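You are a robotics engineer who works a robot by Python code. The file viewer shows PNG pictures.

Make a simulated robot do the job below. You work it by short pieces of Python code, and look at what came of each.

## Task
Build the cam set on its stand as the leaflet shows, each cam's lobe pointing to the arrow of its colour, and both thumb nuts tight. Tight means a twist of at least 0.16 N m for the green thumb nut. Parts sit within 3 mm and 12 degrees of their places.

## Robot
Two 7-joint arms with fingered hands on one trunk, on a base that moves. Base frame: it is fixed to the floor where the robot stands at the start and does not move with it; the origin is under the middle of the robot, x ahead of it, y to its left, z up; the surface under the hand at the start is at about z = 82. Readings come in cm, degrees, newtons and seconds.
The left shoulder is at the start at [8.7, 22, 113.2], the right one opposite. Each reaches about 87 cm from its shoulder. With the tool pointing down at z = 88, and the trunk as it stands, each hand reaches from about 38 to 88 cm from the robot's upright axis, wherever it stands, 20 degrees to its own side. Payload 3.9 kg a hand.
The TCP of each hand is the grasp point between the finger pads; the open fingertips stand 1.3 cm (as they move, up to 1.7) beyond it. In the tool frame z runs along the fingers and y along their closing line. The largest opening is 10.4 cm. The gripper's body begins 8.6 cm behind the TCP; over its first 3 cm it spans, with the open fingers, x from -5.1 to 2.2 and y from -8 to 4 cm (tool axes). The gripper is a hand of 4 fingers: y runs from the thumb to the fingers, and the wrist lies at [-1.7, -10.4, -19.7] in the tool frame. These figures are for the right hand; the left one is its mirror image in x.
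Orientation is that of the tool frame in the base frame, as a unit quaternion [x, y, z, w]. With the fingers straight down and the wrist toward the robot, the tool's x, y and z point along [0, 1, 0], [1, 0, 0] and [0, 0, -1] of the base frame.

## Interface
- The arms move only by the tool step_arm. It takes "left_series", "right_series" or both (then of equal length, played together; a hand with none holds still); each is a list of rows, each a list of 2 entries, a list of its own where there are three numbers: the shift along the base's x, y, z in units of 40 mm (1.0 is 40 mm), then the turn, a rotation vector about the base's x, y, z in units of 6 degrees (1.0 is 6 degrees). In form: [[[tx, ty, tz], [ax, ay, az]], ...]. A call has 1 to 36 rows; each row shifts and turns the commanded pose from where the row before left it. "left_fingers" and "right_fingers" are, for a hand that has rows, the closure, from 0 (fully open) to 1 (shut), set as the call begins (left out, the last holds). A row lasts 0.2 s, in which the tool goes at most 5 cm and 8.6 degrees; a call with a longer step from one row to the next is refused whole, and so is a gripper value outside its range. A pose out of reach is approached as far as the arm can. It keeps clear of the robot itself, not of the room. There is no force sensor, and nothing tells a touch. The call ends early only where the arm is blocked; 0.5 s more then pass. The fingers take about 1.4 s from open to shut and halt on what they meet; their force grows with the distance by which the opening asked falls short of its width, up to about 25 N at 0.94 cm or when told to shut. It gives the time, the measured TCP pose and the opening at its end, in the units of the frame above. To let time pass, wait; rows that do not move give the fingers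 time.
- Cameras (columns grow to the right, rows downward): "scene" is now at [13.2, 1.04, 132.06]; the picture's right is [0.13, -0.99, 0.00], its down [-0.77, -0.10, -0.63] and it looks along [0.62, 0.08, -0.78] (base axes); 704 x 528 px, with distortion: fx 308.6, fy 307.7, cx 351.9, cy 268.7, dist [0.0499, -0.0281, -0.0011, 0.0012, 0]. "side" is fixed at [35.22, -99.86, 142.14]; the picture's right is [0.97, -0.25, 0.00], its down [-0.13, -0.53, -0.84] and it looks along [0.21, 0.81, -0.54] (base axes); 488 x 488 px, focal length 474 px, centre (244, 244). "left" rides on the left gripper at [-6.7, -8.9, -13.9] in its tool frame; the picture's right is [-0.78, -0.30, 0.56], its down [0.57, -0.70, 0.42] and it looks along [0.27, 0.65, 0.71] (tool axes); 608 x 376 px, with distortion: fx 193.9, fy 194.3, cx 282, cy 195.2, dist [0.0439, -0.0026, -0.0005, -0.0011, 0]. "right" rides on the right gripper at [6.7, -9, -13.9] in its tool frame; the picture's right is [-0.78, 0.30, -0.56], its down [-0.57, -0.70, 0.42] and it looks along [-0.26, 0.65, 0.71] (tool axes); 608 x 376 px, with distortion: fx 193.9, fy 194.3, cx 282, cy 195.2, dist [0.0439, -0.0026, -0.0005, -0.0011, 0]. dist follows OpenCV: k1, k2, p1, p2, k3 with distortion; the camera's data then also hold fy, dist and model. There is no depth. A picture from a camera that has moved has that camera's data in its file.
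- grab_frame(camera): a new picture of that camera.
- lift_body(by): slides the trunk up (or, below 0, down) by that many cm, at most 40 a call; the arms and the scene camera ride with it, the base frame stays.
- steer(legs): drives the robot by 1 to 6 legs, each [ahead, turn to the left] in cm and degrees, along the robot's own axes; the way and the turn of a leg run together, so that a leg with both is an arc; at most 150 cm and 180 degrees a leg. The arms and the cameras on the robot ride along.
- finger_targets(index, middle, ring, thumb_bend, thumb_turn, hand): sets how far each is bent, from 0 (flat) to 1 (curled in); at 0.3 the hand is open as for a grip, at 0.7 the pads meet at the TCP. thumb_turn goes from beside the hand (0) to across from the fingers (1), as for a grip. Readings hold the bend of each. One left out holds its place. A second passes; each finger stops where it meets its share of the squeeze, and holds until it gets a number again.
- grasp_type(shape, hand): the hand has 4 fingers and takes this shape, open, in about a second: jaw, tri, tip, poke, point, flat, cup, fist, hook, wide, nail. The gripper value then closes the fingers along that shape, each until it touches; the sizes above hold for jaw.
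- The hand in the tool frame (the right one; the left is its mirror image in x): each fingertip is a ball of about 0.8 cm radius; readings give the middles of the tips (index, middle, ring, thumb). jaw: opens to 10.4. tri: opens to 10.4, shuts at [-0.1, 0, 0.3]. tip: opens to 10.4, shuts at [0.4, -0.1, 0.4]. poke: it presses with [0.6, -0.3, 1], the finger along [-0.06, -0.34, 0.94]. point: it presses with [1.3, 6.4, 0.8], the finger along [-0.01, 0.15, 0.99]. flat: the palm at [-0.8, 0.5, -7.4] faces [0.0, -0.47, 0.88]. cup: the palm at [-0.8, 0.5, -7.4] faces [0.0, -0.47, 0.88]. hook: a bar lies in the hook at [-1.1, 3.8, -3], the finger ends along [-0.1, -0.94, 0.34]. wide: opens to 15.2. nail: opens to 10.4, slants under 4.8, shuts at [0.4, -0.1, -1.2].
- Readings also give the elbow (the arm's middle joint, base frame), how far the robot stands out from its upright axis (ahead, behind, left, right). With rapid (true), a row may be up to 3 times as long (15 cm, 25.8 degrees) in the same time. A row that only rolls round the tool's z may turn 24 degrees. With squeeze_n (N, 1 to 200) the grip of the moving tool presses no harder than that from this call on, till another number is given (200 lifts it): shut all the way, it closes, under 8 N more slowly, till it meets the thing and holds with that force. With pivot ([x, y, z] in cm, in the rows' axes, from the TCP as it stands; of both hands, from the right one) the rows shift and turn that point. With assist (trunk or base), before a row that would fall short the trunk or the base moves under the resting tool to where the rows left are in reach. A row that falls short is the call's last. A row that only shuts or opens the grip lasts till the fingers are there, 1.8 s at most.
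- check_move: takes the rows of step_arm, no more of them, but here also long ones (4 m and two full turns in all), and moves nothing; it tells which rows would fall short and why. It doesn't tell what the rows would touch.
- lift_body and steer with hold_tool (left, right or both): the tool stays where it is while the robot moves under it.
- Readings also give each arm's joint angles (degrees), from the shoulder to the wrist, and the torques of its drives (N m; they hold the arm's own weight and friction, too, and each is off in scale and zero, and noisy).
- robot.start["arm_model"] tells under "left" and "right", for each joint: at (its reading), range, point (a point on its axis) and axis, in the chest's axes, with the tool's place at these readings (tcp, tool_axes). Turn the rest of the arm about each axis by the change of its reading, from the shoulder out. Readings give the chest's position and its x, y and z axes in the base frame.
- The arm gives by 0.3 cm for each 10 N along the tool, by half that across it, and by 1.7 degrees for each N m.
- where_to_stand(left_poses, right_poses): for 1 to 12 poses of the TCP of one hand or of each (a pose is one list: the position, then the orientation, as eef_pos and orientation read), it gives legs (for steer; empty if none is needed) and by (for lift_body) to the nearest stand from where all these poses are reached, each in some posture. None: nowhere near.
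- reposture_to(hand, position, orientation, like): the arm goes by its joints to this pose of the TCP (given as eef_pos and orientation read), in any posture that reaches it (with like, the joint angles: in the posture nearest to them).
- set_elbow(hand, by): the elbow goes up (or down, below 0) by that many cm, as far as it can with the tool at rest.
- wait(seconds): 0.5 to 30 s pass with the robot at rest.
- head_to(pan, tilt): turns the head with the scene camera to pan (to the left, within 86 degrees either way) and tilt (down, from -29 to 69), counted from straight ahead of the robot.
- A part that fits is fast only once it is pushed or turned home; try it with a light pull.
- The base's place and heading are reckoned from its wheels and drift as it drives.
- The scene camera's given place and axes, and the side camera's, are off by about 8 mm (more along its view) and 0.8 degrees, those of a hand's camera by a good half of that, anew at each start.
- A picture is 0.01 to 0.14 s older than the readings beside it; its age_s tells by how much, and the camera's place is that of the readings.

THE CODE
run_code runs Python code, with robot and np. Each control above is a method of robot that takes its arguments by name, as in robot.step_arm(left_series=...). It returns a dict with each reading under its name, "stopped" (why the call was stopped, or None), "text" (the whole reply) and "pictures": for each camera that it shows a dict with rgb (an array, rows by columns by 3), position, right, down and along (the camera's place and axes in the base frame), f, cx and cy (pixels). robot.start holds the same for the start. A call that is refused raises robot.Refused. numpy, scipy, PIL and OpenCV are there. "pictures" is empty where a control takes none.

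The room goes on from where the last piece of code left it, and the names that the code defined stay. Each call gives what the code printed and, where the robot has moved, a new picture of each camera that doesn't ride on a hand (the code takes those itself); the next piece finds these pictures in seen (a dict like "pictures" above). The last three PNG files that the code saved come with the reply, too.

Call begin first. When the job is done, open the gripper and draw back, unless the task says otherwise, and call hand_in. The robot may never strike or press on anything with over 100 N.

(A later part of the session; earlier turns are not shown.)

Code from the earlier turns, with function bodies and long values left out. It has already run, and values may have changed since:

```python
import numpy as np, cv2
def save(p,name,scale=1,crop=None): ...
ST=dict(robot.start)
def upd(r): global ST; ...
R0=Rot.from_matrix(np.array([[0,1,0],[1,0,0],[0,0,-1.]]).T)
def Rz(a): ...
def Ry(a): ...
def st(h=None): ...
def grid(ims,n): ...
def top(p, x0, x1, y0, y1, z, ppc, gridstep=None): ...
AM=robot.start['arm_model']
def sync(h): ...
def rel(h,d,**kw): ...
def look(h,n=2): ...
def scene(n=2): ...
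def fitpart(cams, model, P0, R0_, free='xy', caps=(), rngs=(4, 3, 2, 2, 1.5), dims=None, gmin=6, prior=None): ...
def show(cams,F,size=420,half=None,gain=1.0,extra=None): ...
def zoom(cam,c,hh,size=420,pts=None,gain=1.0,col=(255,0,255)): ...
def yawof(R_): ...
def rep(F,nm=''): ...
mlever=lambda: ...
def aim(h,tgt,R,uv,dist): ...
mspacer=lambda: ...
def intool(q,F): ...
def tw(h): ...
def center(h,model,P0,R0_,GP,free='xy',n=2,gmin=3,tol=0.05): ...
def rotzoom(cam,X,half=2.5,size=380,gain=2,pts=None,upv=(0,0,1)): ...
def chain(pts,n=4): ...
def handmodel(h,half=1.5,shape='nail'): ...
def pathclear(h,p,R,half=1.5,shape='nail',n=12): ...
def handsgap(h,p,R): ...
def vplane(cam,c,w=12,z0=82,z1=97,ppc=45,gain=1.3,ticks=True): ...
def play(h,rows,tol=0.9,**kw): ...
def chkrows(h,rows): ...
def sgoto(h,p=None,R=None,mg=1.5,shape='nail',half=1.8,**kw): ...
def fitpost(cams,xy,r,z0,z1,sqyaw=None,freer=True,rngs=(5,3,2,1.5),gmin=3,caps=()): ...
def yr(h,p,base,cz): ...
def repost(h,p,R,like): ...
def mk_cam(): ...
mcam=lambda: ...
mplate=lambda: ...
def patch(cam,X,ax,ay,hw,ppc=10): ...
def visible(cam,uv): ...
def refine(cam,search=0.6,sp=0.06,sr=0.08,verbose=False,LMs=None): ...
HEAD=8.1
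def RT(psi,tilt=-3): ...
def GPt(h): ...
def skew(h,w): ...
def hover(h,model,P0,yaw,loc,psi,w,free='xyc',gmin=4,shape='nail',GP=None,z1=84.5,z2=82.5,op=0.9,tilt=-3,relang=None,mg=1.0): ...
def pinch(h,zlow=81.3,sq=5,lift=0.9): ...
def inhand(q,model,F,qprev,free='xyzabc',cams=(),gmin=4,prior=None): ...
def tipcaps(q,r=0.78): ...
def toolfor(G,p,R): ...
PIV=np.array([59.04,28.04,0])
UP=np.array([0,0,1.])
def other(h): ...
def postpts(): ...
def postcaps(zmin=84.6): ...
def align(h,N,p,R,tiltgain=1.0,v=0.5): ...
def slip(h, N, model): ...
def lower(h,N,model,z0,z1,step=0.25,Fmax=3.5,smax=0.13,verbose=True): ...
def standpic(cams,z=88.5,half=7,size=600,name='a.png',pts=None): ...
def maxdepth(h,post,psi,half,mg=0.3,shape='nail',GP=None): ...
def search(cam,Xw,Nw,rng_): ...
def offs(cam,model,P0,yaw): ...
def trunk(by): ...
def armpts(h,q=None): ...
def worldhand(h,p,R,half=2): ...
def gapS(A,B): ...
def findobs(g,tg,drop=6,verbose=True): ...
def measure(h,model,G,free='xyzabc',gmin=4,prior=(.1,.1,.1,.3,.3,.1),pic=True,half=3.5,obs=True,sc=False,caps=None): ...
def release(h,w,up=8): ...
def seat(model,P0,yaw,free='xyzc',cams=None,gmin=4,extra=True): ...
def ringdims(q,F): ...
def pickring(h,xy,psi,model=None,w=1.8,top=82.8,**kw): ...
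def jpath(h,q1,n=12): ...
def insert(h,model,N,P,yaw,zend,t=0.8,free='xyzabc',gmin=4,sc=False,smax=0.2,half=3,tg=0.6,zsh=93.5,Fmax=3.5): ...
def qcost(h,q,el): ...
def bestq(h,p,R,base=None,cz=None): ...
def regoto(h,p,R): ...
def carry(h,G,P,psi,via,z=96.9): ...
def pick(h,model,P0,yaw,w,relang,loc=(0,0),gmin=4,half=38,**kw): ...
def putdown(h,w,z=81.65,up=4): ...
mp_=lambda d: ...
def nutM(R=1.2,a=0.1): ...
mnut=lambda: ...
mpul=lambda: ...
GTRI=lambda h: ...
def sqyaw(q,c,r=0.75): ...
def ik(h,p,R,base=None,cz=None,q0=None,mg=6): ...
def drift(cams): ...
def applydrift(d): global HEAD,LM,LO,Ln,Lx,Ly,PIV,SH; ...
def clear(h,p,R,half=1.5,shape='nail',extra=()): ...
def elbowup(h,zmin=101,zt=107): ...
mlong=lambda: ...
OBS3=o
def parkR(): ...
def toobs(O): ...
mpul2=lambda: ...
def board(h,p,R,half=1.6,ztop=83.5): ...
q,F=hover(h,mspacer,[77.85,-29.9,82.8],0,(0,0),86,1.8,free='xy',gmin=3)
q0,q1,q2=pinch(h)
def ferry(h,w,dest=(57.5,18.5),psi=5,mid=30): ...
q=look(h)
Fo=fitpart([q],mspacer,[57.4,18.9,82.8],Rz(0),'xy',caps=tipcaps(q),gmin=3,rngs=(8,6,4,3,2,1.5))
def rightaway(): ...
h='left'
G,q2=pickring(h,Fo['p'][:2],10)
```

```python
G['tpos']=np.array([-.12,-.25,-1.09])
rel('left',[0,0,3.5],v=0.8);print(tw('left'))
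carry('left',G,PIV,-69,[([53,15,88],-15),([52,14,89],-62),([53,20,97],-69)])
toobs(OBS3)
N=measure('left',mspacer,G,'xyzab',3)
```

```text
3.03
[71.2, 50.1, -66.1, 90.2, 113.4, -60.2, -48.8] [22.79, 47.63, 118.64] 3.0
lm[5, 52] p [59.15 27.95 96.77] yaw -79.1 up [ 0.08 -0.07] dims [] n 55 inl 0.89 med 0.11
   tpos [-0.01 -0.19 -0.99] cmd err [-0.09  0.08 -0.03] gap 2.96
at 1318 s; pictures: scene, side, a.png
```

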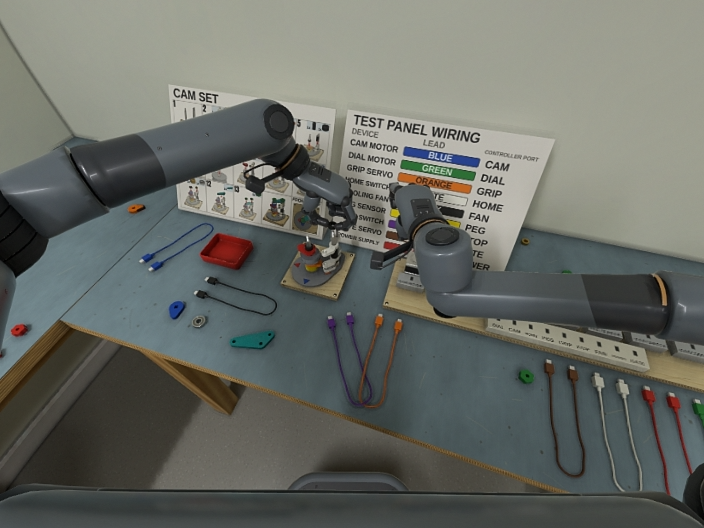

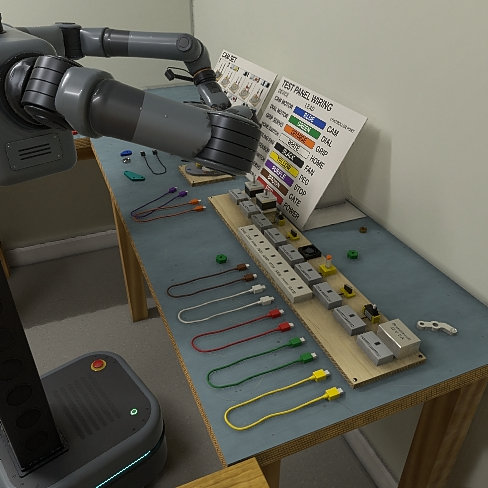

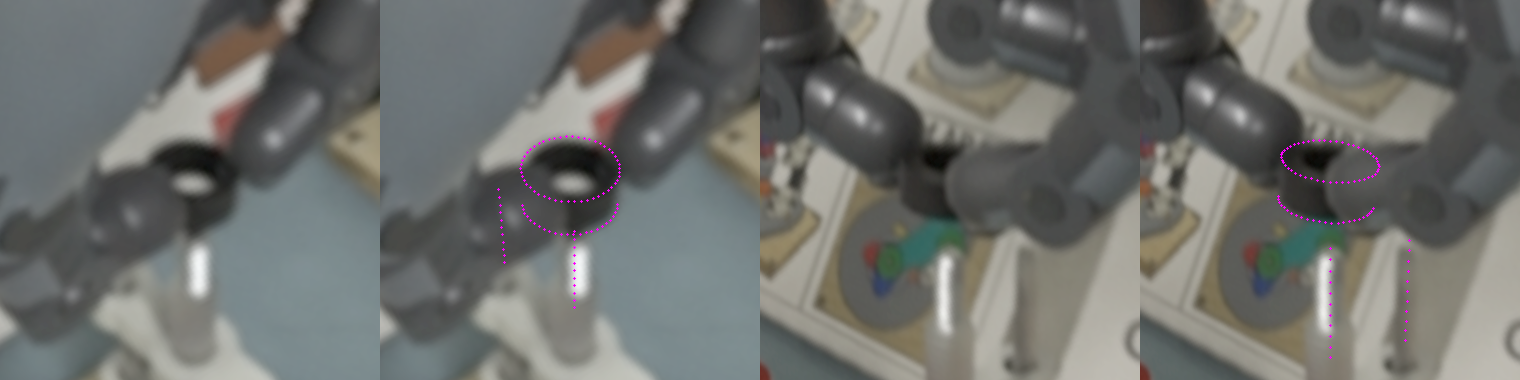

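```python
ok,N=insert('left',mspacer,N,PIV,None,92.6,free='xyzab',gmin=3,half=2.5)
if ok:
    rel('left',[0,0,0.15],v=.3);release('left',1.8,8)
    F=seat(mspacer,PIV+91.8*UP,0,'xyz',gmin=3)
```

```text
lm[5, 54] p [59.06 27.84 96.18] yaw -79.1 up [ 0.04 -0.07] dims [] n 57 inl 0.81 med 0.09
   tpos [-0.02 -0.14 -0.99] cmd err [-0.14  0.08  0.  ] gap 2.89
lm[5, 56] p [59.19 27.9  94.32] yaw -79.0 up [ 0.   -0.03] dims [] n 47 inl 1.00 med 0.09
   tpos [-0.05 -0.18 -0.97] cmd err [-0.    0.08 -0.05] gap 2.94
lm[4, 52] p [59.17 27.87 92.61] yaw -79.0 up [ 0.04 -0.07] dims [] n 39 inl 0.95 med 0.15
   tpos [-0.01 -0.21 -0.92] cmd err [0.   0.03 0.03] gap 2.9
ok True z 92.6
open 4.3
seat p [59.1  27.86 91.8 ] yaw 0.0 up [0. 0.] dims [] n 123 inl 0.92 med 0.18
at 1332 s; pictures: scene, side, a.png
```

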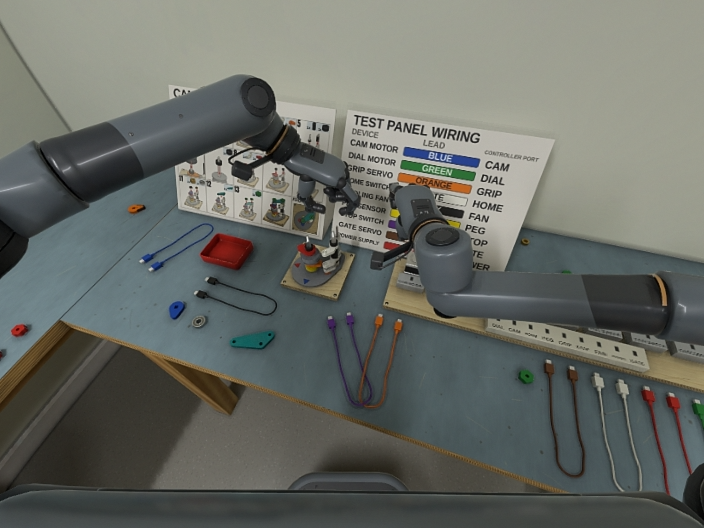

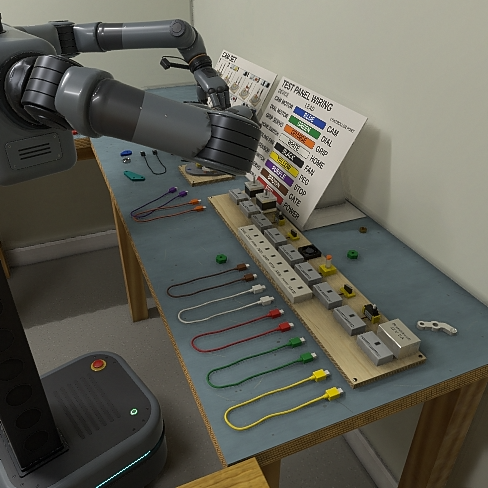

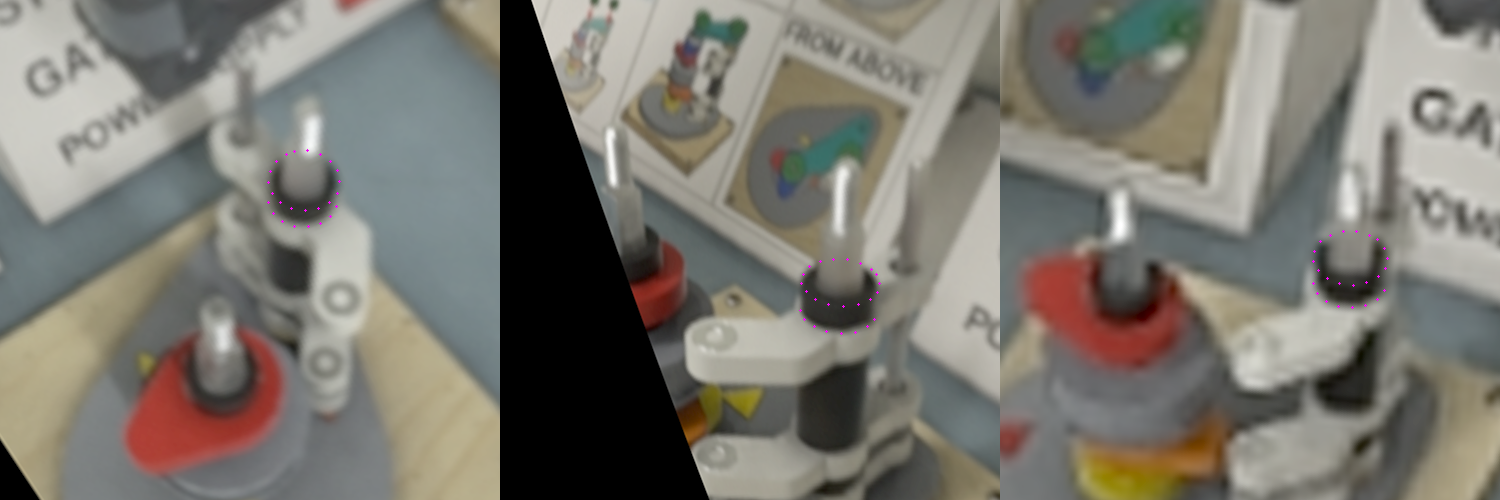

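```python
sgoto('left',[54,36,104],RT(-30),v=2.5);sgoto('left',[50,44,103],RT(0),v=2.5)
h='right'
sgoto(h,[68,4,102],Rz(25)*Ry(-25)*R0,v=2.5);sgoto(h,[73,-16,100],RT(-10),v=2.5);sgoto(h,[83,-44,91],RT(-10),v=2.5);st()
q=look(h,3);F4=fitpart([q],mlever,[85,-46.5,82.8],Rz(158),'xyc',caps=tipcaps(q),gmin=4,rngs=(10,8,6,4,3,2,1.5));rep(F4)
save(grid([cv2.resize(top(q,77,93,-54,-38,82.8,36,2),(576,576))]+show([q],F4,576,45,1.5),2),'a.png')
for cz in(120,112,104):
    for ps in(40,55): print(cz,ps,bestq('right',np.array([*F4['p'][:2],81.3]),RT(ps),cz=cz))
```

```text
left [ 49.92  43.89 103.02] [0.71 0.71 0.02 0.02] w 2.68 q [69.6, 92.7, -72.5, 127.5, 72.1, -43.1, 37.2] elb [4.11, 52.14, 126.42]
right [ 83.04 -43.91  90.9 ] [0.77 0.64 0.02 0.02] w 2.68 q [44.5, 104.3, -83.5, 84.6, 75.0, -19.3, 51.3] elb [40.1, -40.55, 125.92]
base [8.07, 0.52, 25.1] chest [8.01, -0.03, 119.67] t 1342.2
 p [ 84.85 -46.35  82.8 ] yaw 160.0 up [0. 0.] dims [] n 275 inl 0.80 med 0.14
120 40 None
120 55 None
112 40 None
112 55 None
104 40 None
104 55 None
at 1342 s; pictures: scene, side, a.png
```

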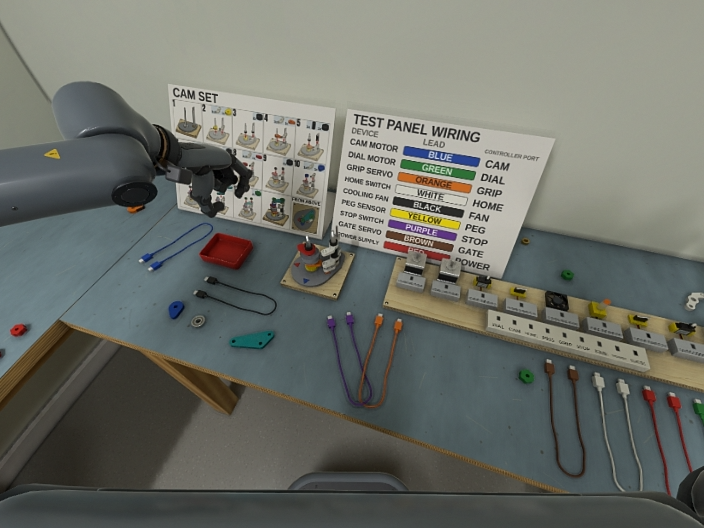

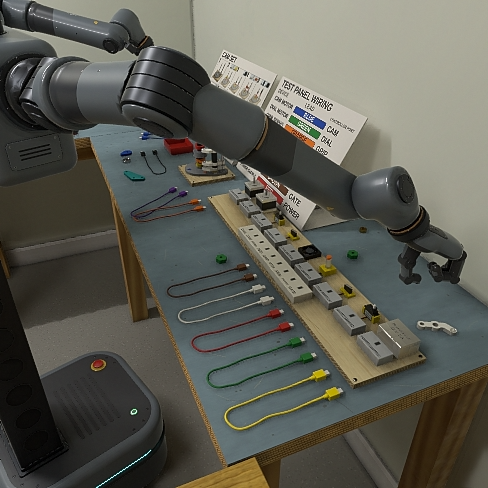

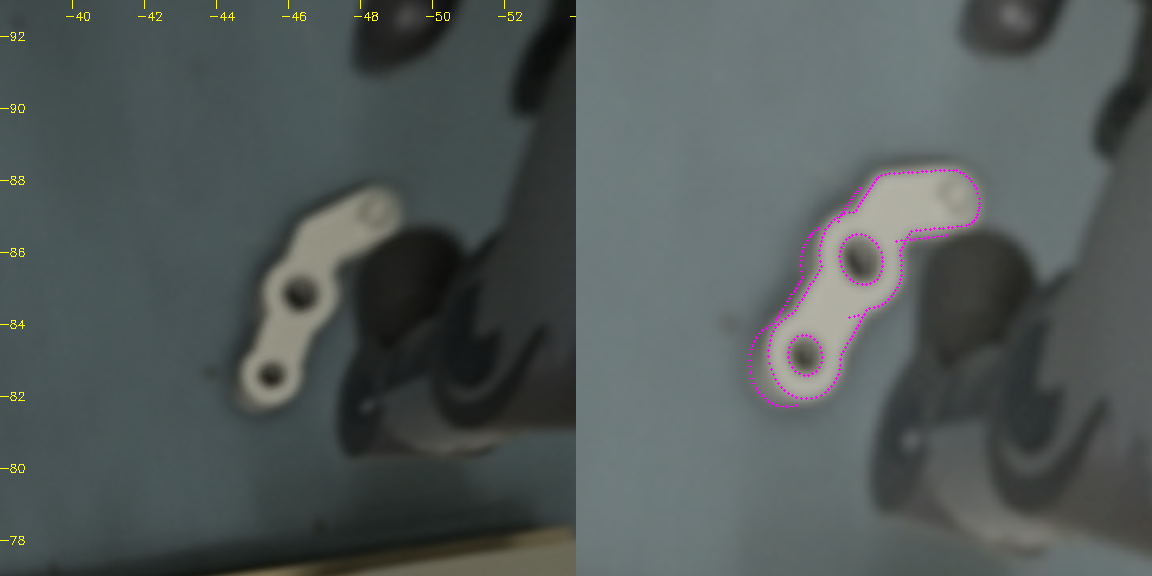

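```python
M=F4['M'];out=M[M[:,4]==0][:,:2]
for ra in(-90,-105,-115,-120,-125,-130):
    d=np.array([np.cos(np.radians(ra)),np.sin(np.radians(ra))]);res=[]
    for s in(1,-1):
        for t in np.arange(3,0,-.01):
            dd=np.linalg.norm(out-s*t*d,axis=1)
            if dd.min()<0.62: res.append((round(t,2),out[dd.argmin()].round(2)));break
    ps=160+ra-skew('right',2.0);R=RT(ps);p=np.r_[(F4['p']-R.apply(GPt('right')))[:2],81.3]
    print(ra,res,round(ps),[ (b and (round(b[0],2),b[1].round())) for b in [bestq('right',p,R,cz=cz) for cz in(120,110)]])
```

```text
-90 [(np.float64(1.61), array([ 0.04, -1.  ])), (np.float64(1.61), array([0.02, 1.  ]))] 57 [None, None]
-105 [(np.float64(1.61), array([-0.28, -0.96])), (np.float64(1.61), array([0.29, 0.96]))] 42 [None, None]
-115 [(np.float64(1.61), array([-0.46, -0.89])), (np.float64(1.61), array([0.46, 0.89]))] 32 [None, None]
-120 [(np.float64(1.61), array([-0.46, -0.89])), (np.float64(1.61), array([0.46, 0.89]))] 27 [None, (np.float64(0.43), array([ 25.,  71.,  -2.,  38.,  91., -63., -49.]))]
-125 [(np.float64(1.61), array([-0.55, -0.83])), (np.float64(1.61), array([0.56, 0.83]))] 22 [None, (np.float64(0.45), array([ 18.,  73.,  -1.,  47.,  90., -58., -39.]))]
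-130 [(np.float64(1.65), array([-1.08, -0.65])), (np.float64(1.65), array([1.09, 0.65]))] 17 [(np.float64(0.29), array([ 28.,  68., -22.,  30., 105., -46., -47.])), (np.float64(0.47), array([ 13.,  73.,   1.,  52.,  87., -55., -29.]))]
at 1342 s; pictures: none, as the robot has not moved
```

```python
sgoto('left',[52,56,98],RT(20),v=2.5)
upd(robot.set_elbow(hand='left',by=112-ST['left_elbow'][2]));sync('left')
upd(robot.set_elbow(hand='right',by=-8));sync('right');st()
trunk(-10)
q,F=hover('right',mlever,F4['p'],160,(0,0),26,2.0,relang=-121);st('right')
save(grid([zoom(q,(285,228),70,500,gain=1.6)]+show([q],F,500,38,1.6),2),'a.png')
```

```text
left [52.06 55.86 98.08] [0.57 0.82 0.02 0.01] w 2.68 q [31.2, 69.4, -29.1, 108.0, 53.8, -62.7, 35.0] elb [6.13, 51.55, 111.77]
right [ 82.97 -43.84  90.85] [0.77 0.64 0.02 0.02] w 2.68 q [-9.3, 90.9, -11.2, 81.9, 67.8, -35.5, 40.5] elb [37.07, -42.99, 118.82]
base [8.07, 0.52, 25.1] chest [8.02, 0.06, 119.0] t 1347.5
left [52.06 55.88 98.08] [0.57 0.82 0.02 0.01] w 2.68 q [40.7, 72.7, -24.8, 108.1, 63.5, -72.7, 32.9] elb [7.39, 52.65, 105.6]
right [ 82.99 -43.82  90.94] [0.77 0.64 0.02 0.02] w 2.68 q [-28.2, 101.6, 12.5, 83.7, 81.8, -41.2, 35.3] elb [36.54, -42.58, 114.78]
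base [8.07, 0.52, 25.1] chest [7.99, 0.01, 109.2] t 1349.6
hover p [ 84.78 -46.35  82.8 ] yaw 159.9 up [0. 0.] dims [] n 268 inl 0.80 med 0.19
psi 25.7
centred [-0.05  0.03 -0.  ] p [ 84.75 -46.38  82.8 ] yaw 159.9 up [0. 0.] dims [] n 252 inl 0.79 med 0.22
right [ 85.17 -46.88  82.5 ] [0.53 0.85 0.02 0.01] w 2.82 q [23.8, 75.9, -7.1, 41.8, 97.6, -61.5, -45.4] elb [43.91, -37.73, 104.5]
base [8.07, 0.52, 25.1] chest [7.99, 0.0, 109.2] t 1354.4
at 1354 s; pictures: scene, side, a.png
```

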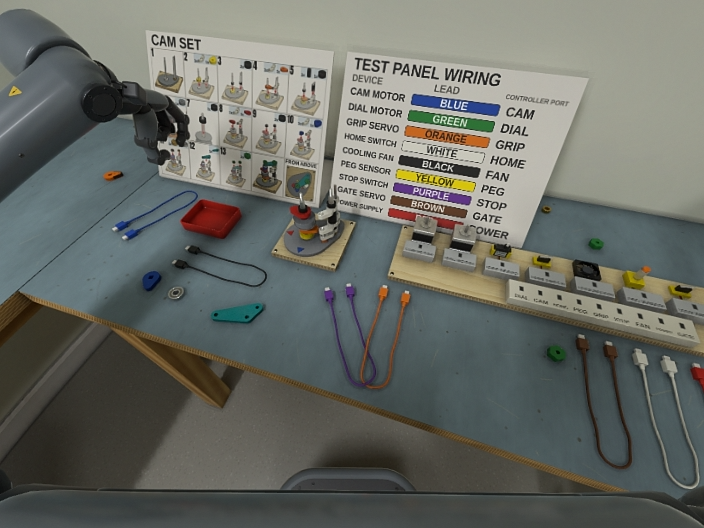

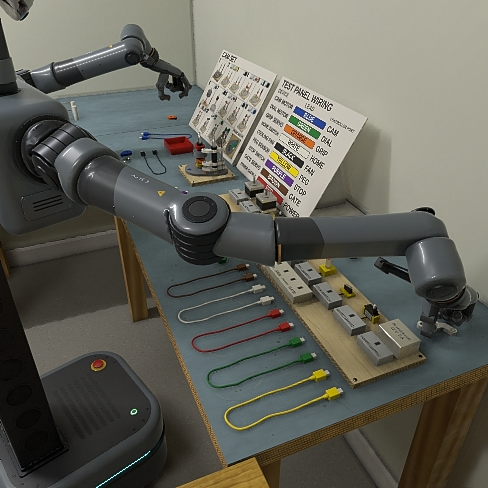

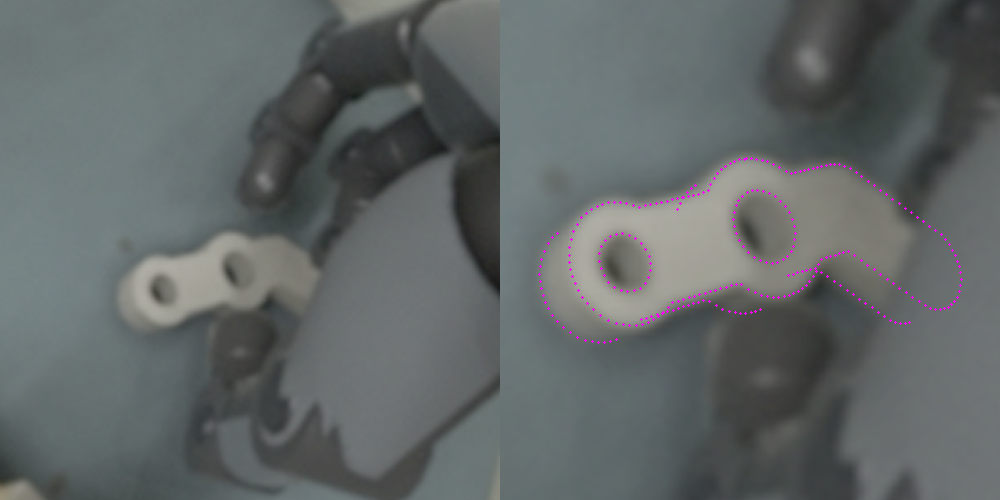

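```python
h='right';q0,q1,q2=pinch(h)
G=inhand(q2,mlever,F,q0,'xyzabc',gmin=4,prior=[.5,.5,8,.5,.5,.1]);rep(G);print(G['tpos'],q2['tips'][[0,3]].tolist())
save(grid([zoom(x,(284,226),38,380,gain=1.5) for x in(q0,q1,q2)]+show([q2],G,380,38,1.5),4),'a.png')
```

```text
touch [-3.2 -1.1  9.1] z 81.62
tip gap 3.14 3.22
 p [ 84.97 -46.48  82.92] yaw 162.5 up [-0.06 -0.01] dims [] n 213 inl 0.83 med 0.13
[ 0.3  -0.12 -0.8 ] [[0.85, 1.2, -1.2], [-0.06, -1.89, -1.3]]
at 1361 s; pictures: scene, side, a.png
```

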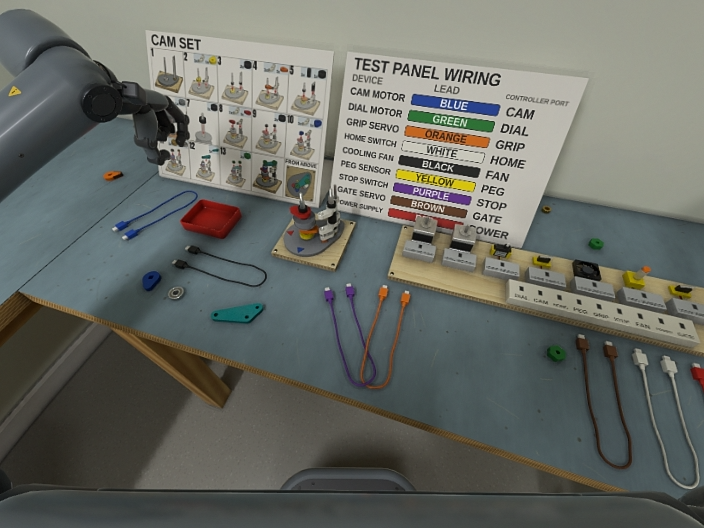

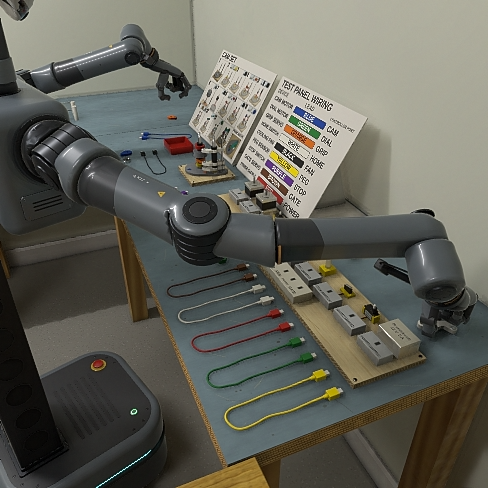

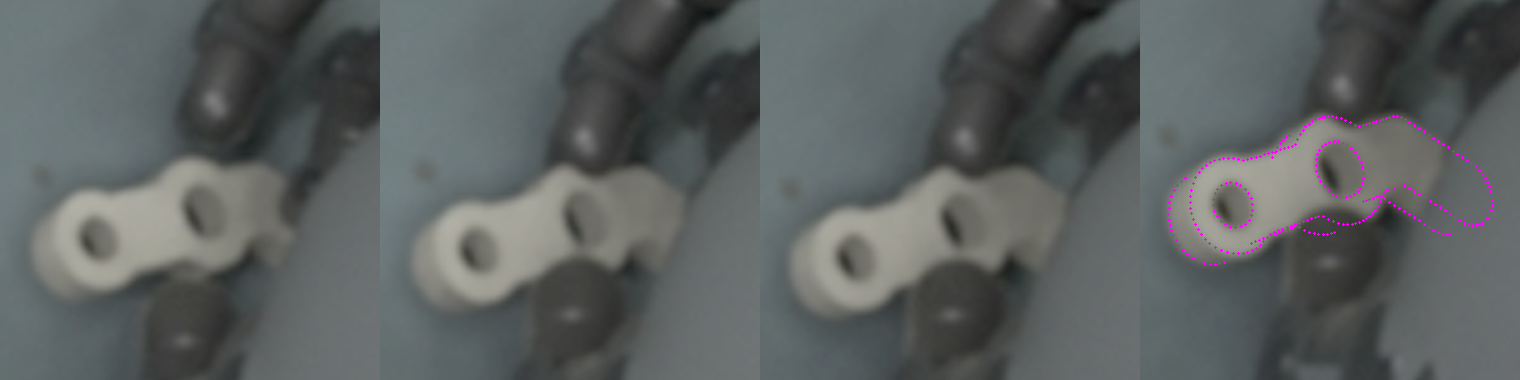

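```python
rel(h,[-0.5,0.5,3],v=0.7);print(tw(h));sgoto(h,[82,-40,90.5],RT(15),v=1.2,w=4);trunk(11);print(tw(h))
print(np.array(AM['right']['range']).tolist())
for xy in[(57.5,18.5),(55,12),(53,4)]:
    for ps in(-30,-15,0):
        b=bestq('right',np.array([*xy,81.6]),RT(ps));yw=162.5-25.7+ps;pl=yw-90+13.3;bl=bestq('left',np.array([*xy,81.3]),RT(pl))
        print(xy,ps,b and (round(b[0],2),b[1].round()),'| left',round(pl),bl and (round(bl[0],2),bl[1].round()))
S=refine(scene(3));save(top(S,40,72,-8,36,82.4,24,4),'a.png')
```

```text
3.22
left [51.94 55.86 97.83] [0.57 0.82 0.02 0.01] w 2.68 q [30.5, 68.8, -29.8, 107.6, 52.6, -61.6, 35.1] elb [5.8, 51.23, 112.22]
right [ 82.04 -39.84  90.36] [0.61 0.79 0.02 0.02] w 1.42 q [-7.7, 88.3, -7.7, 80.1, 93.4, -34.9, -3.8] elb [37.01, -42.92, 118.68]
base [8.07, 0.53, 25.1] chest [7.99, 0.06, 120.24] t 1366.3
3.19
[[-66.0, 170.0], [-23.0, 147.0], [-147.0, 147.0], [2.0, 144.0], [-164.0, 164.0], [-115.0, 115.0], [-172.0, 172.0]]
(57.5, 18.5) -30 (np.float64(1.91), array([ 73.,  29., -98., 100.,  50., -99., 149.])) | left 30 (np.float64(0.73), array([ 35.,  20., -67.,  98.,  -0., -84.,  82.]))
(57.5, 18.5) -15 (np.float64(1.37), array([ 67.,  34., -95., 105.,  36., -95., 135.])) | left 45 (np.float64(0.92), array([ 51.,  21., -80.,  96.,  14., -93., 107.]))
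(57.5, 18.5) 0 (np.float64(0.89), array([ 48.,  36., -80., 107.,  15., -93., 111.])) | left 60 (np.float64(1.28), array([ 71.,  20., -96.,  94.,  39., -94., 134.]))
(55, 12) -30 (np.float64(3.19), array([  66.,   39.,  -97.,  115.,   42., -104.,  152.])) | left 30 (np.float64(0.9), array([ 37.,  15., -74.,  99.,  -1., -91.,  89.]))
(55, 12) -15 (np.float64(1.84), array([ 63.,  44., -97., 119.,  30., -98., 139.])) | left 45 (np.float64(1.29), array([ 71.,  17., -99., 100.,  33., -93., 129.]))
(55, 12) 0 (np.float64(1.08), array([ 43.,  47., -82., 120.,  11., -94., 114.])) | left 60 (np.float64(1.76), array([  75.,   11., -100.,   94.,   45.,  -98.,  142.]))
(53, 4) -30 (np.float64(4.78), array([  59.,   53.,  -98.,  129.,   33., -105.,  153.])) | left 30 (np.float64(1.31), array([ 60.,   9., -94.,  98.,  19., -94., 114.]))
(53, 4) -15 (np.float64(2.65), array([-11.,  10., -39., 119., -38., -93.,  71.])) | left 45 (np.float64(1.71), array([  73.,    4., -100.,   94.,   38.,  -97.,  135.]))
(53, 4) 0 (np.float64(1.57), array([  1.,  39., -51., 127., -15., -91.,  84.])) | left 60 (np.float64(1.98), array([  84.,   -2., -104.,   89.,   58.,  -96.,  151.]))
at 1366 s; pictures: scene, side, a.png
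```

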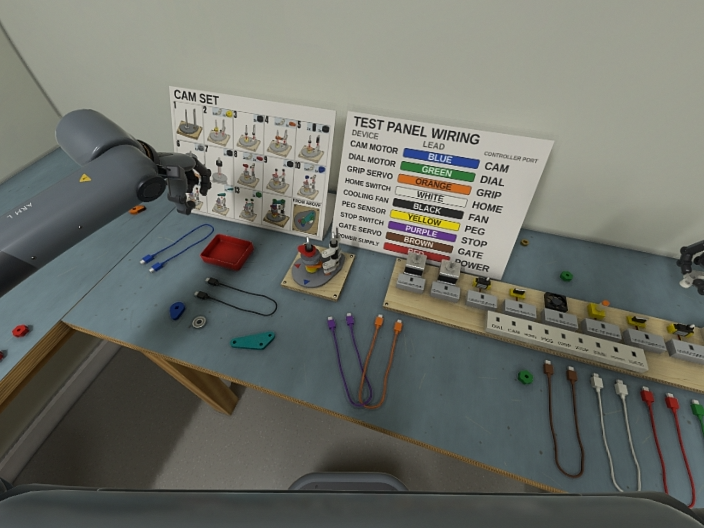

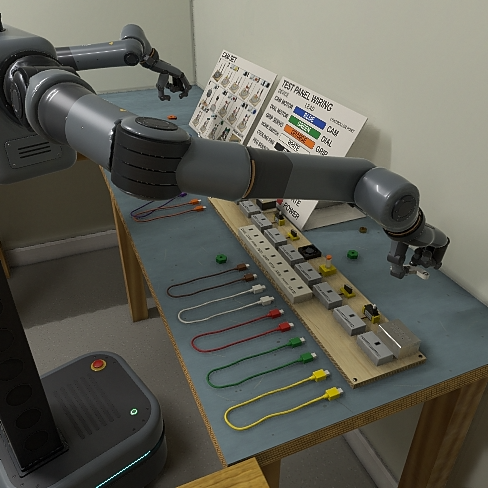

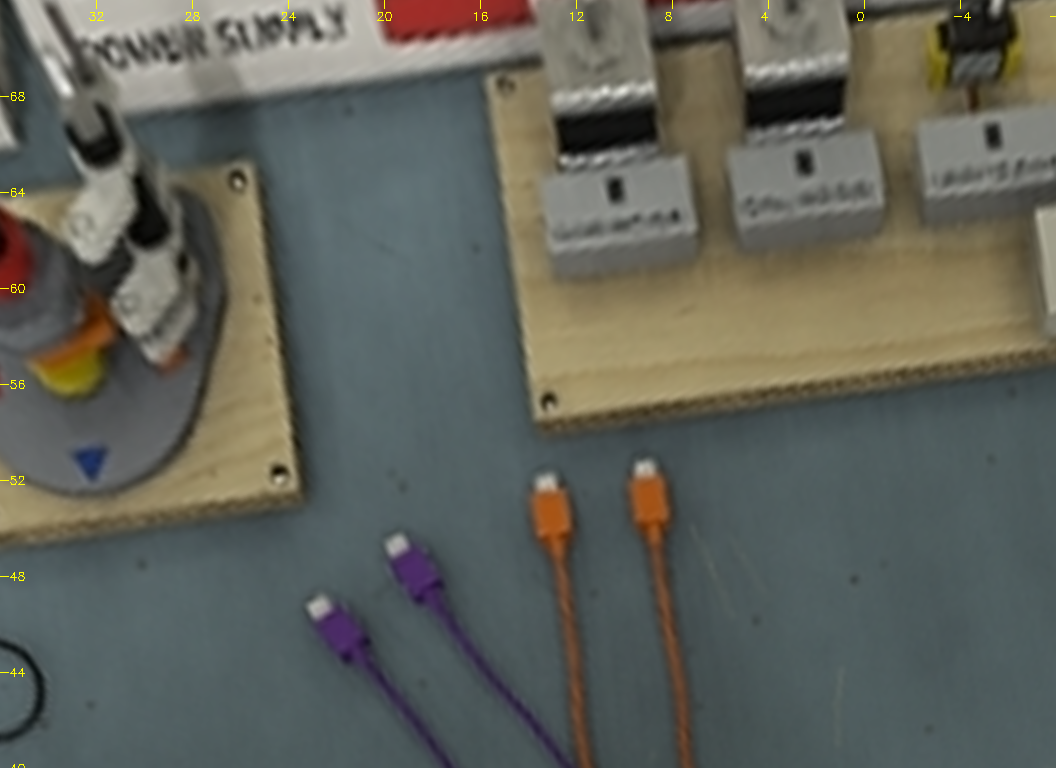

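```python
h='right'
sgoto(h,[68,-17,90.5],RT(15),v=1.5,w=5);print(tw(h),ST['right_joint angles'],ST['right_elbow'])
sgoto(h,[60,8,90],RT(5),v=1.5,w=5);print(tw(h),ST['right_joint angles'],ST['right_elbow'])
elbowup(h,104,108)
sgoto(h,[57.5,18.7,87],RT(-15),v=1.2,w=4);st(h);print(tw(h));elbowup(h,101,106)
sgoto(h,[57.5,18.7,84.5],RT(-15),v=1);q=look(h)
P0=q['tp']+q['tR'].apply(G['tpos']+[.1,-.1,-.2]);Fh=fitpart([q],mlever,P0,q['tR']*G['tR'],'xyabc',caps=tipcaps(q),gmin=4,rngs=(4,3,2,1.5));rep(Fh);save(show([q],Fh,500,70,gain=1.5)[0],'a.png')
```

```text
3.12 [-30.6, 86.9, 1.4, 127.9, 33.6, -43.4, 63.9] [32.7, -44.75, 118.94]
3.06 [25.2, 48.7, -51.2, 128.2, 9.8, -94.7, 84.6] [44.06, -28.8, 102.69]
elbow right [44.06, -28.8, 102.69] -> [47.25, -29.61, 107.45] [ 0.14 -0.15  0.  ]
right [57.41 18.64 86.87] [0.79 0.61 0.02 0.02] w 1.39 q [44.1, 27.1, -67.4, 106.0, 13.7, -110.9, 111.4] elb [47.57, -14.9, 102.27]
base [8.07, 0.53, 25.1] chest [7.98, 0.16, 120.09] t 1377.7
3.06
 p [57.37 19.05 85.45] yaw 120.8 up [-0.08 -0.02] dims [] n 172 inl 0.91 med 0.16
at 1379 s; pictures: scene, side, a.png
```

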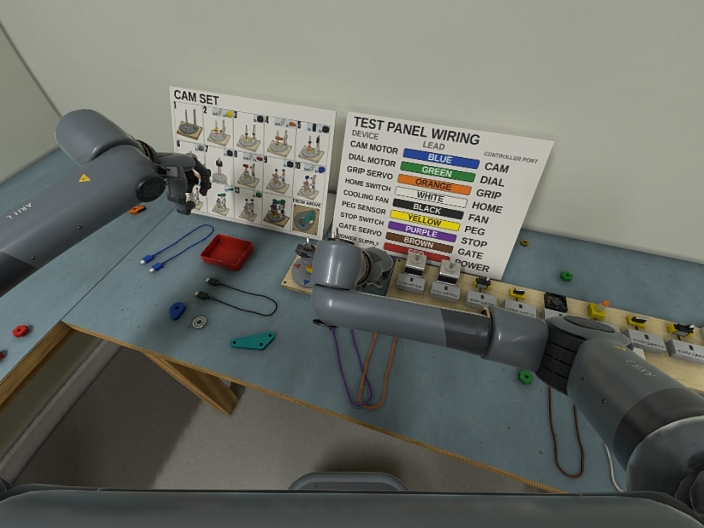

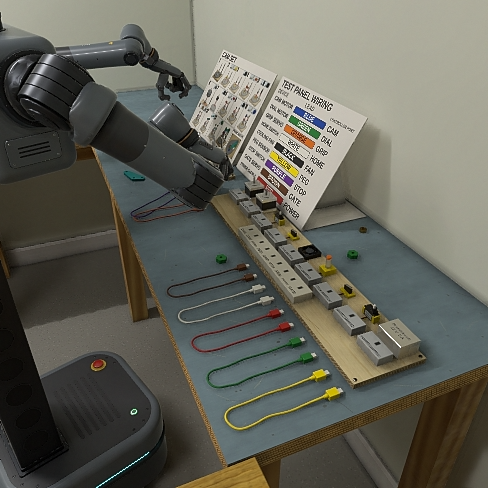

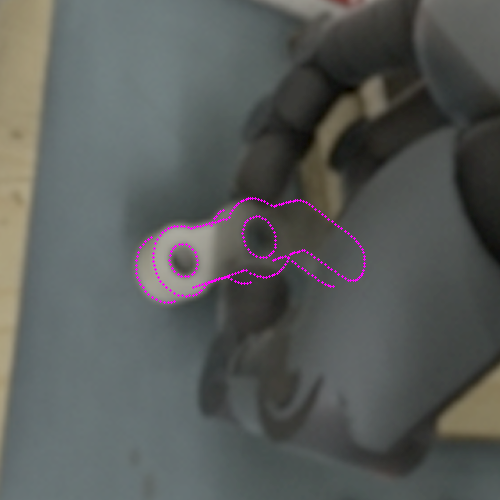

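```python
putdown(h,2.0,z=81.75)
q=look(h);Fo=fitpart([q],mlever,[57.4,19.05,82.8],Rz(121),'xyc',caps=tipcaps(q),gmin=4,rngs=(6,4,3,2,1.5));rep(Fo)
sgoto(h,[57.5,17,90],RT(0),v=1.5);rightaway()
h='left';sgoto(h,[52,32,103],RT(15),v=2.5);sgoto(h,[55.5,18,100],RT(30),v=2.5);sgoto(h,[57.4,18.5,88],RT(43),v=2.5);st(h)
q,F=hover(h,mlever,Fo['p'],yawof(Fo['R']),(0,0),44,2.0,relang=-90);st(h)
save(grid([zoom(q,(283,228),80,500,gain=1.6)]+show([q],F,500,38,1.6),2),'a.png')
```

```text
put [-0.1  0.3  0.1] 3.06
 p [57.41 19.24 82.8 ] yaw 120.6 up [0. 0.] dims [] n 247 inl 0.85 med 0.17
right [ 73.14  -5.95 102.98] [0.45 0.86 0.19 0.1 ] w 2.85 q [-23.7, 104.7, 0.2, 123.0, 7.1, -16.8, 92.5] elb [37.09, -42.61, 126.7]
base [8.07, 0.53, 25.1] chest [7.98, 0.11, 120.02] t 1391.7
left [57.4  18.63 88.12] [0.4  0.92 0.02 0.01] w 2.68 q [49.8, 22.4, -71.3, 104.1, 14.2, -100.5, 98.4] elb [24.86, 37.92, 103.72]
base [8.07, 0.53, 25.1] chest [7.96, -0.02, 120.19] t 1398.0
hover p [57.51 19.05 82.8 ] yaw 120.7 up [0. 0.] dims [] n 213 inl 0.90 med 0.11
psi 43.9
centred [ 0.03 -0.04 -0.  ] p [57.49 19.05 82.8 ] yaw 121.0 up [0. 0.] dims [] n 246 inl 0.88 med 0.14
left [57.3  19.63 82.58] [0.39 0.92 0.03 0.01] w 2.88 q [46.8, 22.5, -75.5, 98.6, 10.7, -94.2, 101.7] elb [23.58, 37.95, 102.43]
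base [8.07, 0.53, 25.1] chest [8.06, -0.07, 120.11] t 1400.9
at 1401 s; pictures: scene, side, a.png
```

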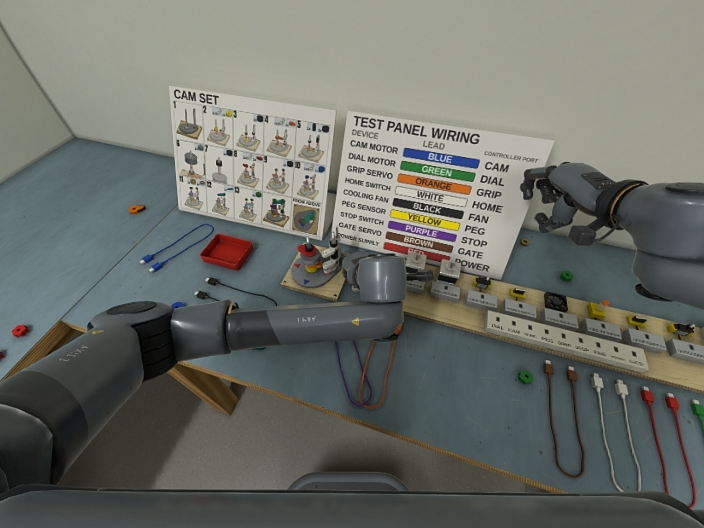

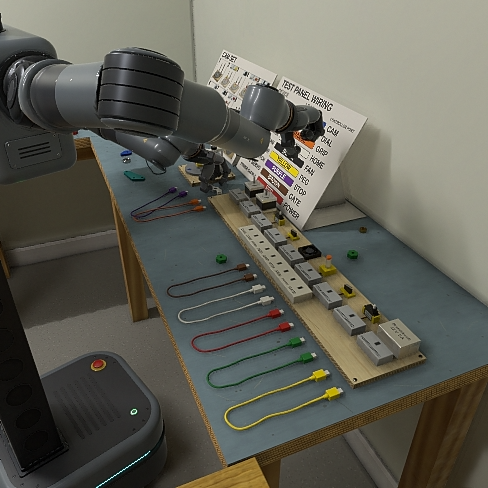

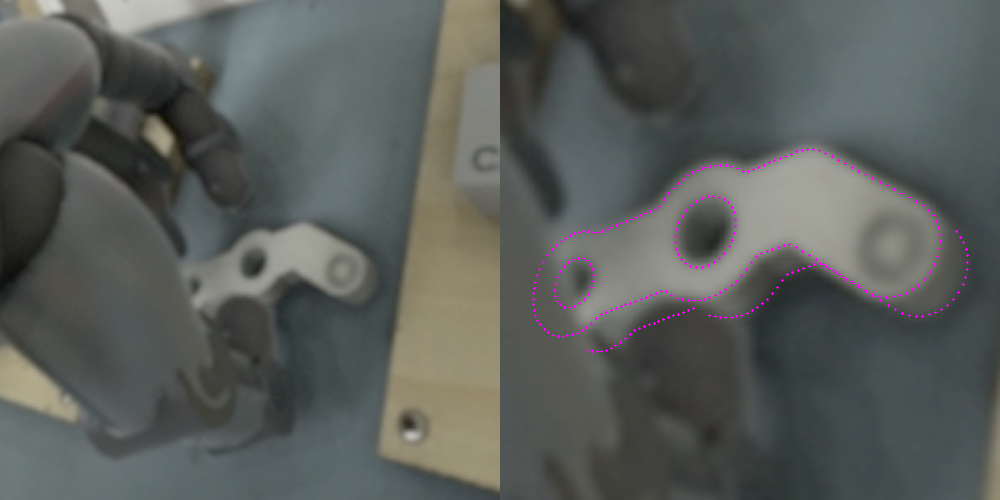

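```python
q0,q1,q2=pinch(h)
G=inhand(q2,mlever,F,q0,'xyzabc',gmin=4,prior=[.5,.5,8,.5,.5,.1]);rep(G);print(G['tpos'],q2['tips'][[0,3]].tolist())
save(grid([zoom(x,(284,226),38,380,gain=1.5) for x in(q0,q1,q2)]+show([q2],G,380,38,1.5),4),'a.png')
```

```text
touch [-0.   0.9  3.4] z 81.6
tip gap 3.27 3.21
 p [57.35 19.15 83.34] yaw 119.3 up [-0.02 -0.04] dims [] n 154 inl 0.89 med 0.10
[-0.25 -0.13 -1.02] [[-0.74, 1.33, -1.22], [-0.04, -1.8, -1.4]]
at 1407 s; pictures: scene, side, a.png
```

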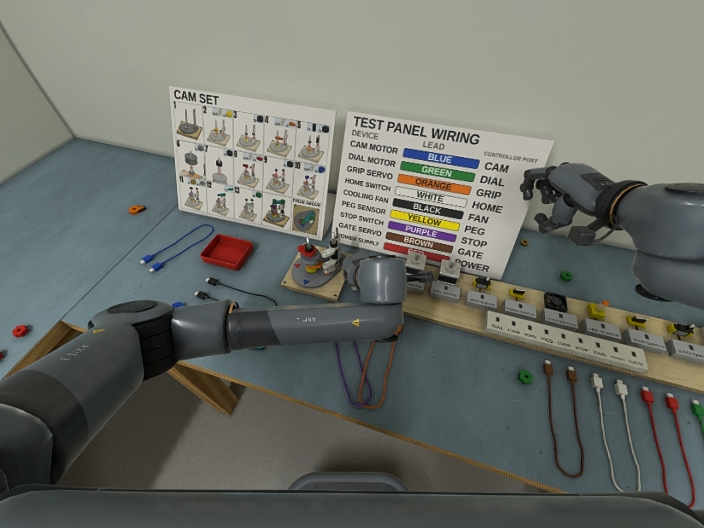

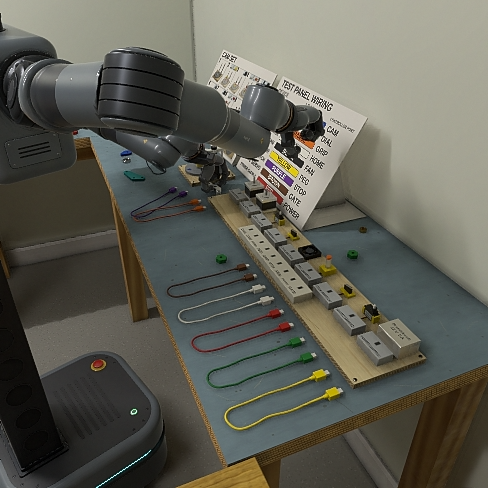

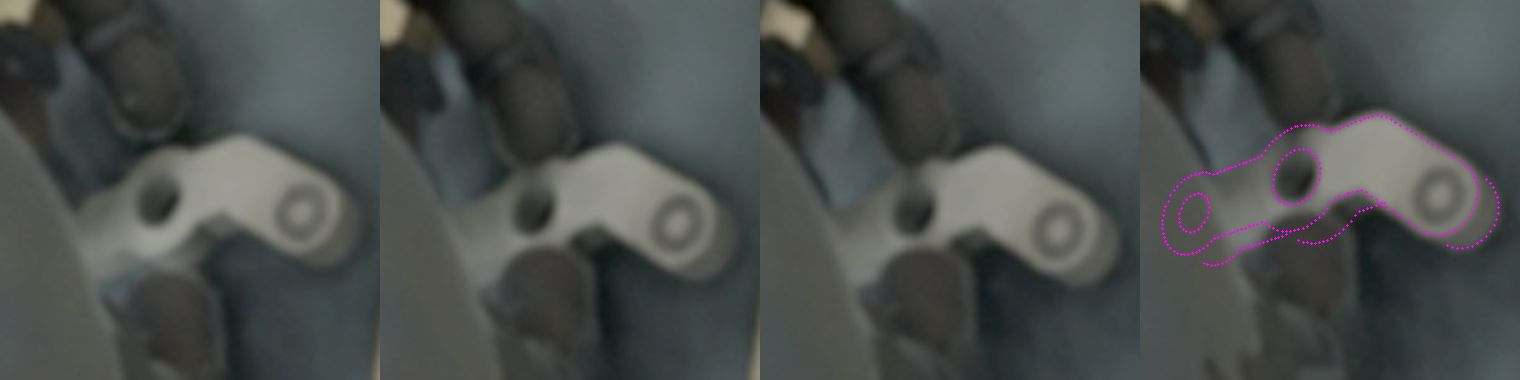

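```python
rel('left',[0,-0.8,3.5],v=0.8);print(tw('left'))
carry('left',G,PIV,Rz(HEAD),[([54,15,88],15),([52,14,88.5],-25),([51,14,89],-62),([52,19,97],-69)])
toobs(OBS3)
N=measure('left',mlever,G,half=4.5)
```

```text
3.21
[74.2, 50.3, -69.8, 90.5, 112.7, -59.4, -45.1] [22.88, 47.49, 120.13] 3.21
elbow right [38.92, -25.73, 96.76] -> [45.02, -28.89, 103.43] [-0.04  0.04 -0.02]
lm[7, 54] p [59.   27.95 96.91] yaw 8.1 up [ 0.02 -0.04] dims [] n 390 inl 0.78 med 0.19
   tpos [-0.29 -0.16 -1.04] cmd err [-0.06  0.03 -0.03] gap 3.21
at 1425 s; pictures: scene, side, a.png
```

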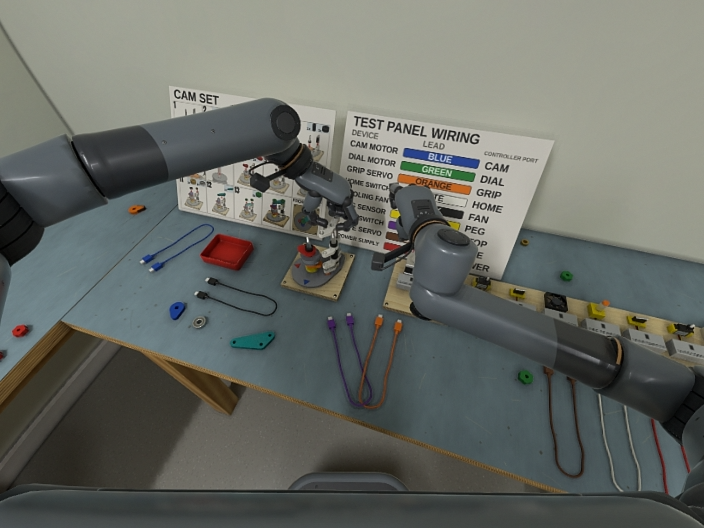

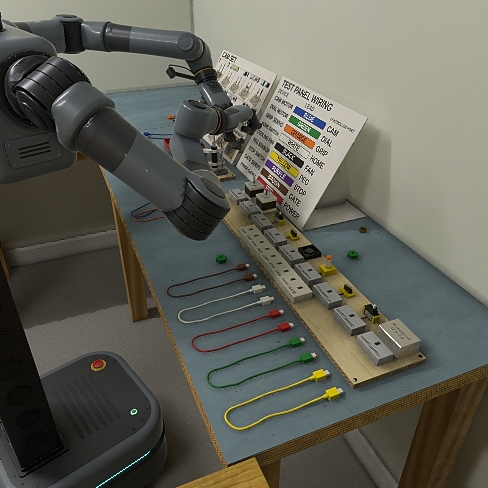

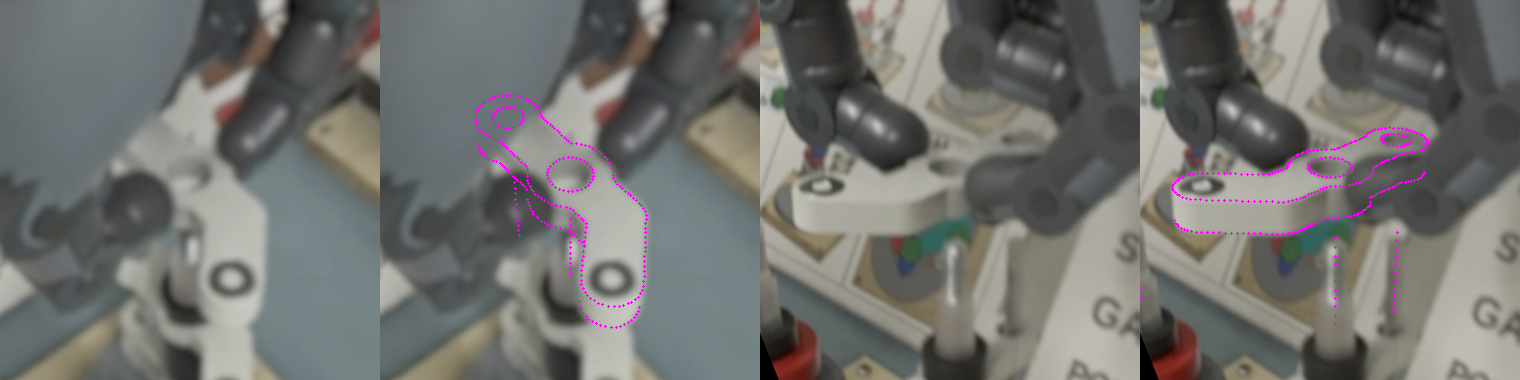

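```python
ok,N=insert('left',mlever,N,PIV,HEAD+0.5,92.9,half=4.5,smax=0.22)
if ok:
    release('left',2.0,8)
    F=seat(mlever,PIV+92.6*UP,HEAD)
```

```text
lm[7, 51] p [59.14 27.94 96.17] yaw 8.2 up [ 0.01 -0.02] dims [] n 389 inl 0.76 med 0.19
   tpos [-0.27 -0.16 -1.05] cmd err [-0.04  0.08 -0.02] gap 3.21
lm[8, 49] p [59.03 27.84 94.42] yaw 8.5 up [0. 0.] dims [] n 365 inl 0.79 med 0.18
   tpos [-0.27 -0.17 -1.06] cmd err [-0.1   0.02 -0.  ] gap 3.21
lm[11, 51] p [59.14 27.93 92.93] yaw 8.5 up [0.03 0.  ] dims [] n 294 inl 0.82 med 0.19
   tpos [-0.28 -0.17 -1.04] cmd err [-0.03  0.09  0.04] gap 3.21
ok True z 92.9
open 4.44
seat p [59.1  27.89 92.6 ] yaw 11.1 up [0. 0.] dims [] n 756 inl 0.80 med 0.20
at 1437 s; pictures: scene, side, a.png
```

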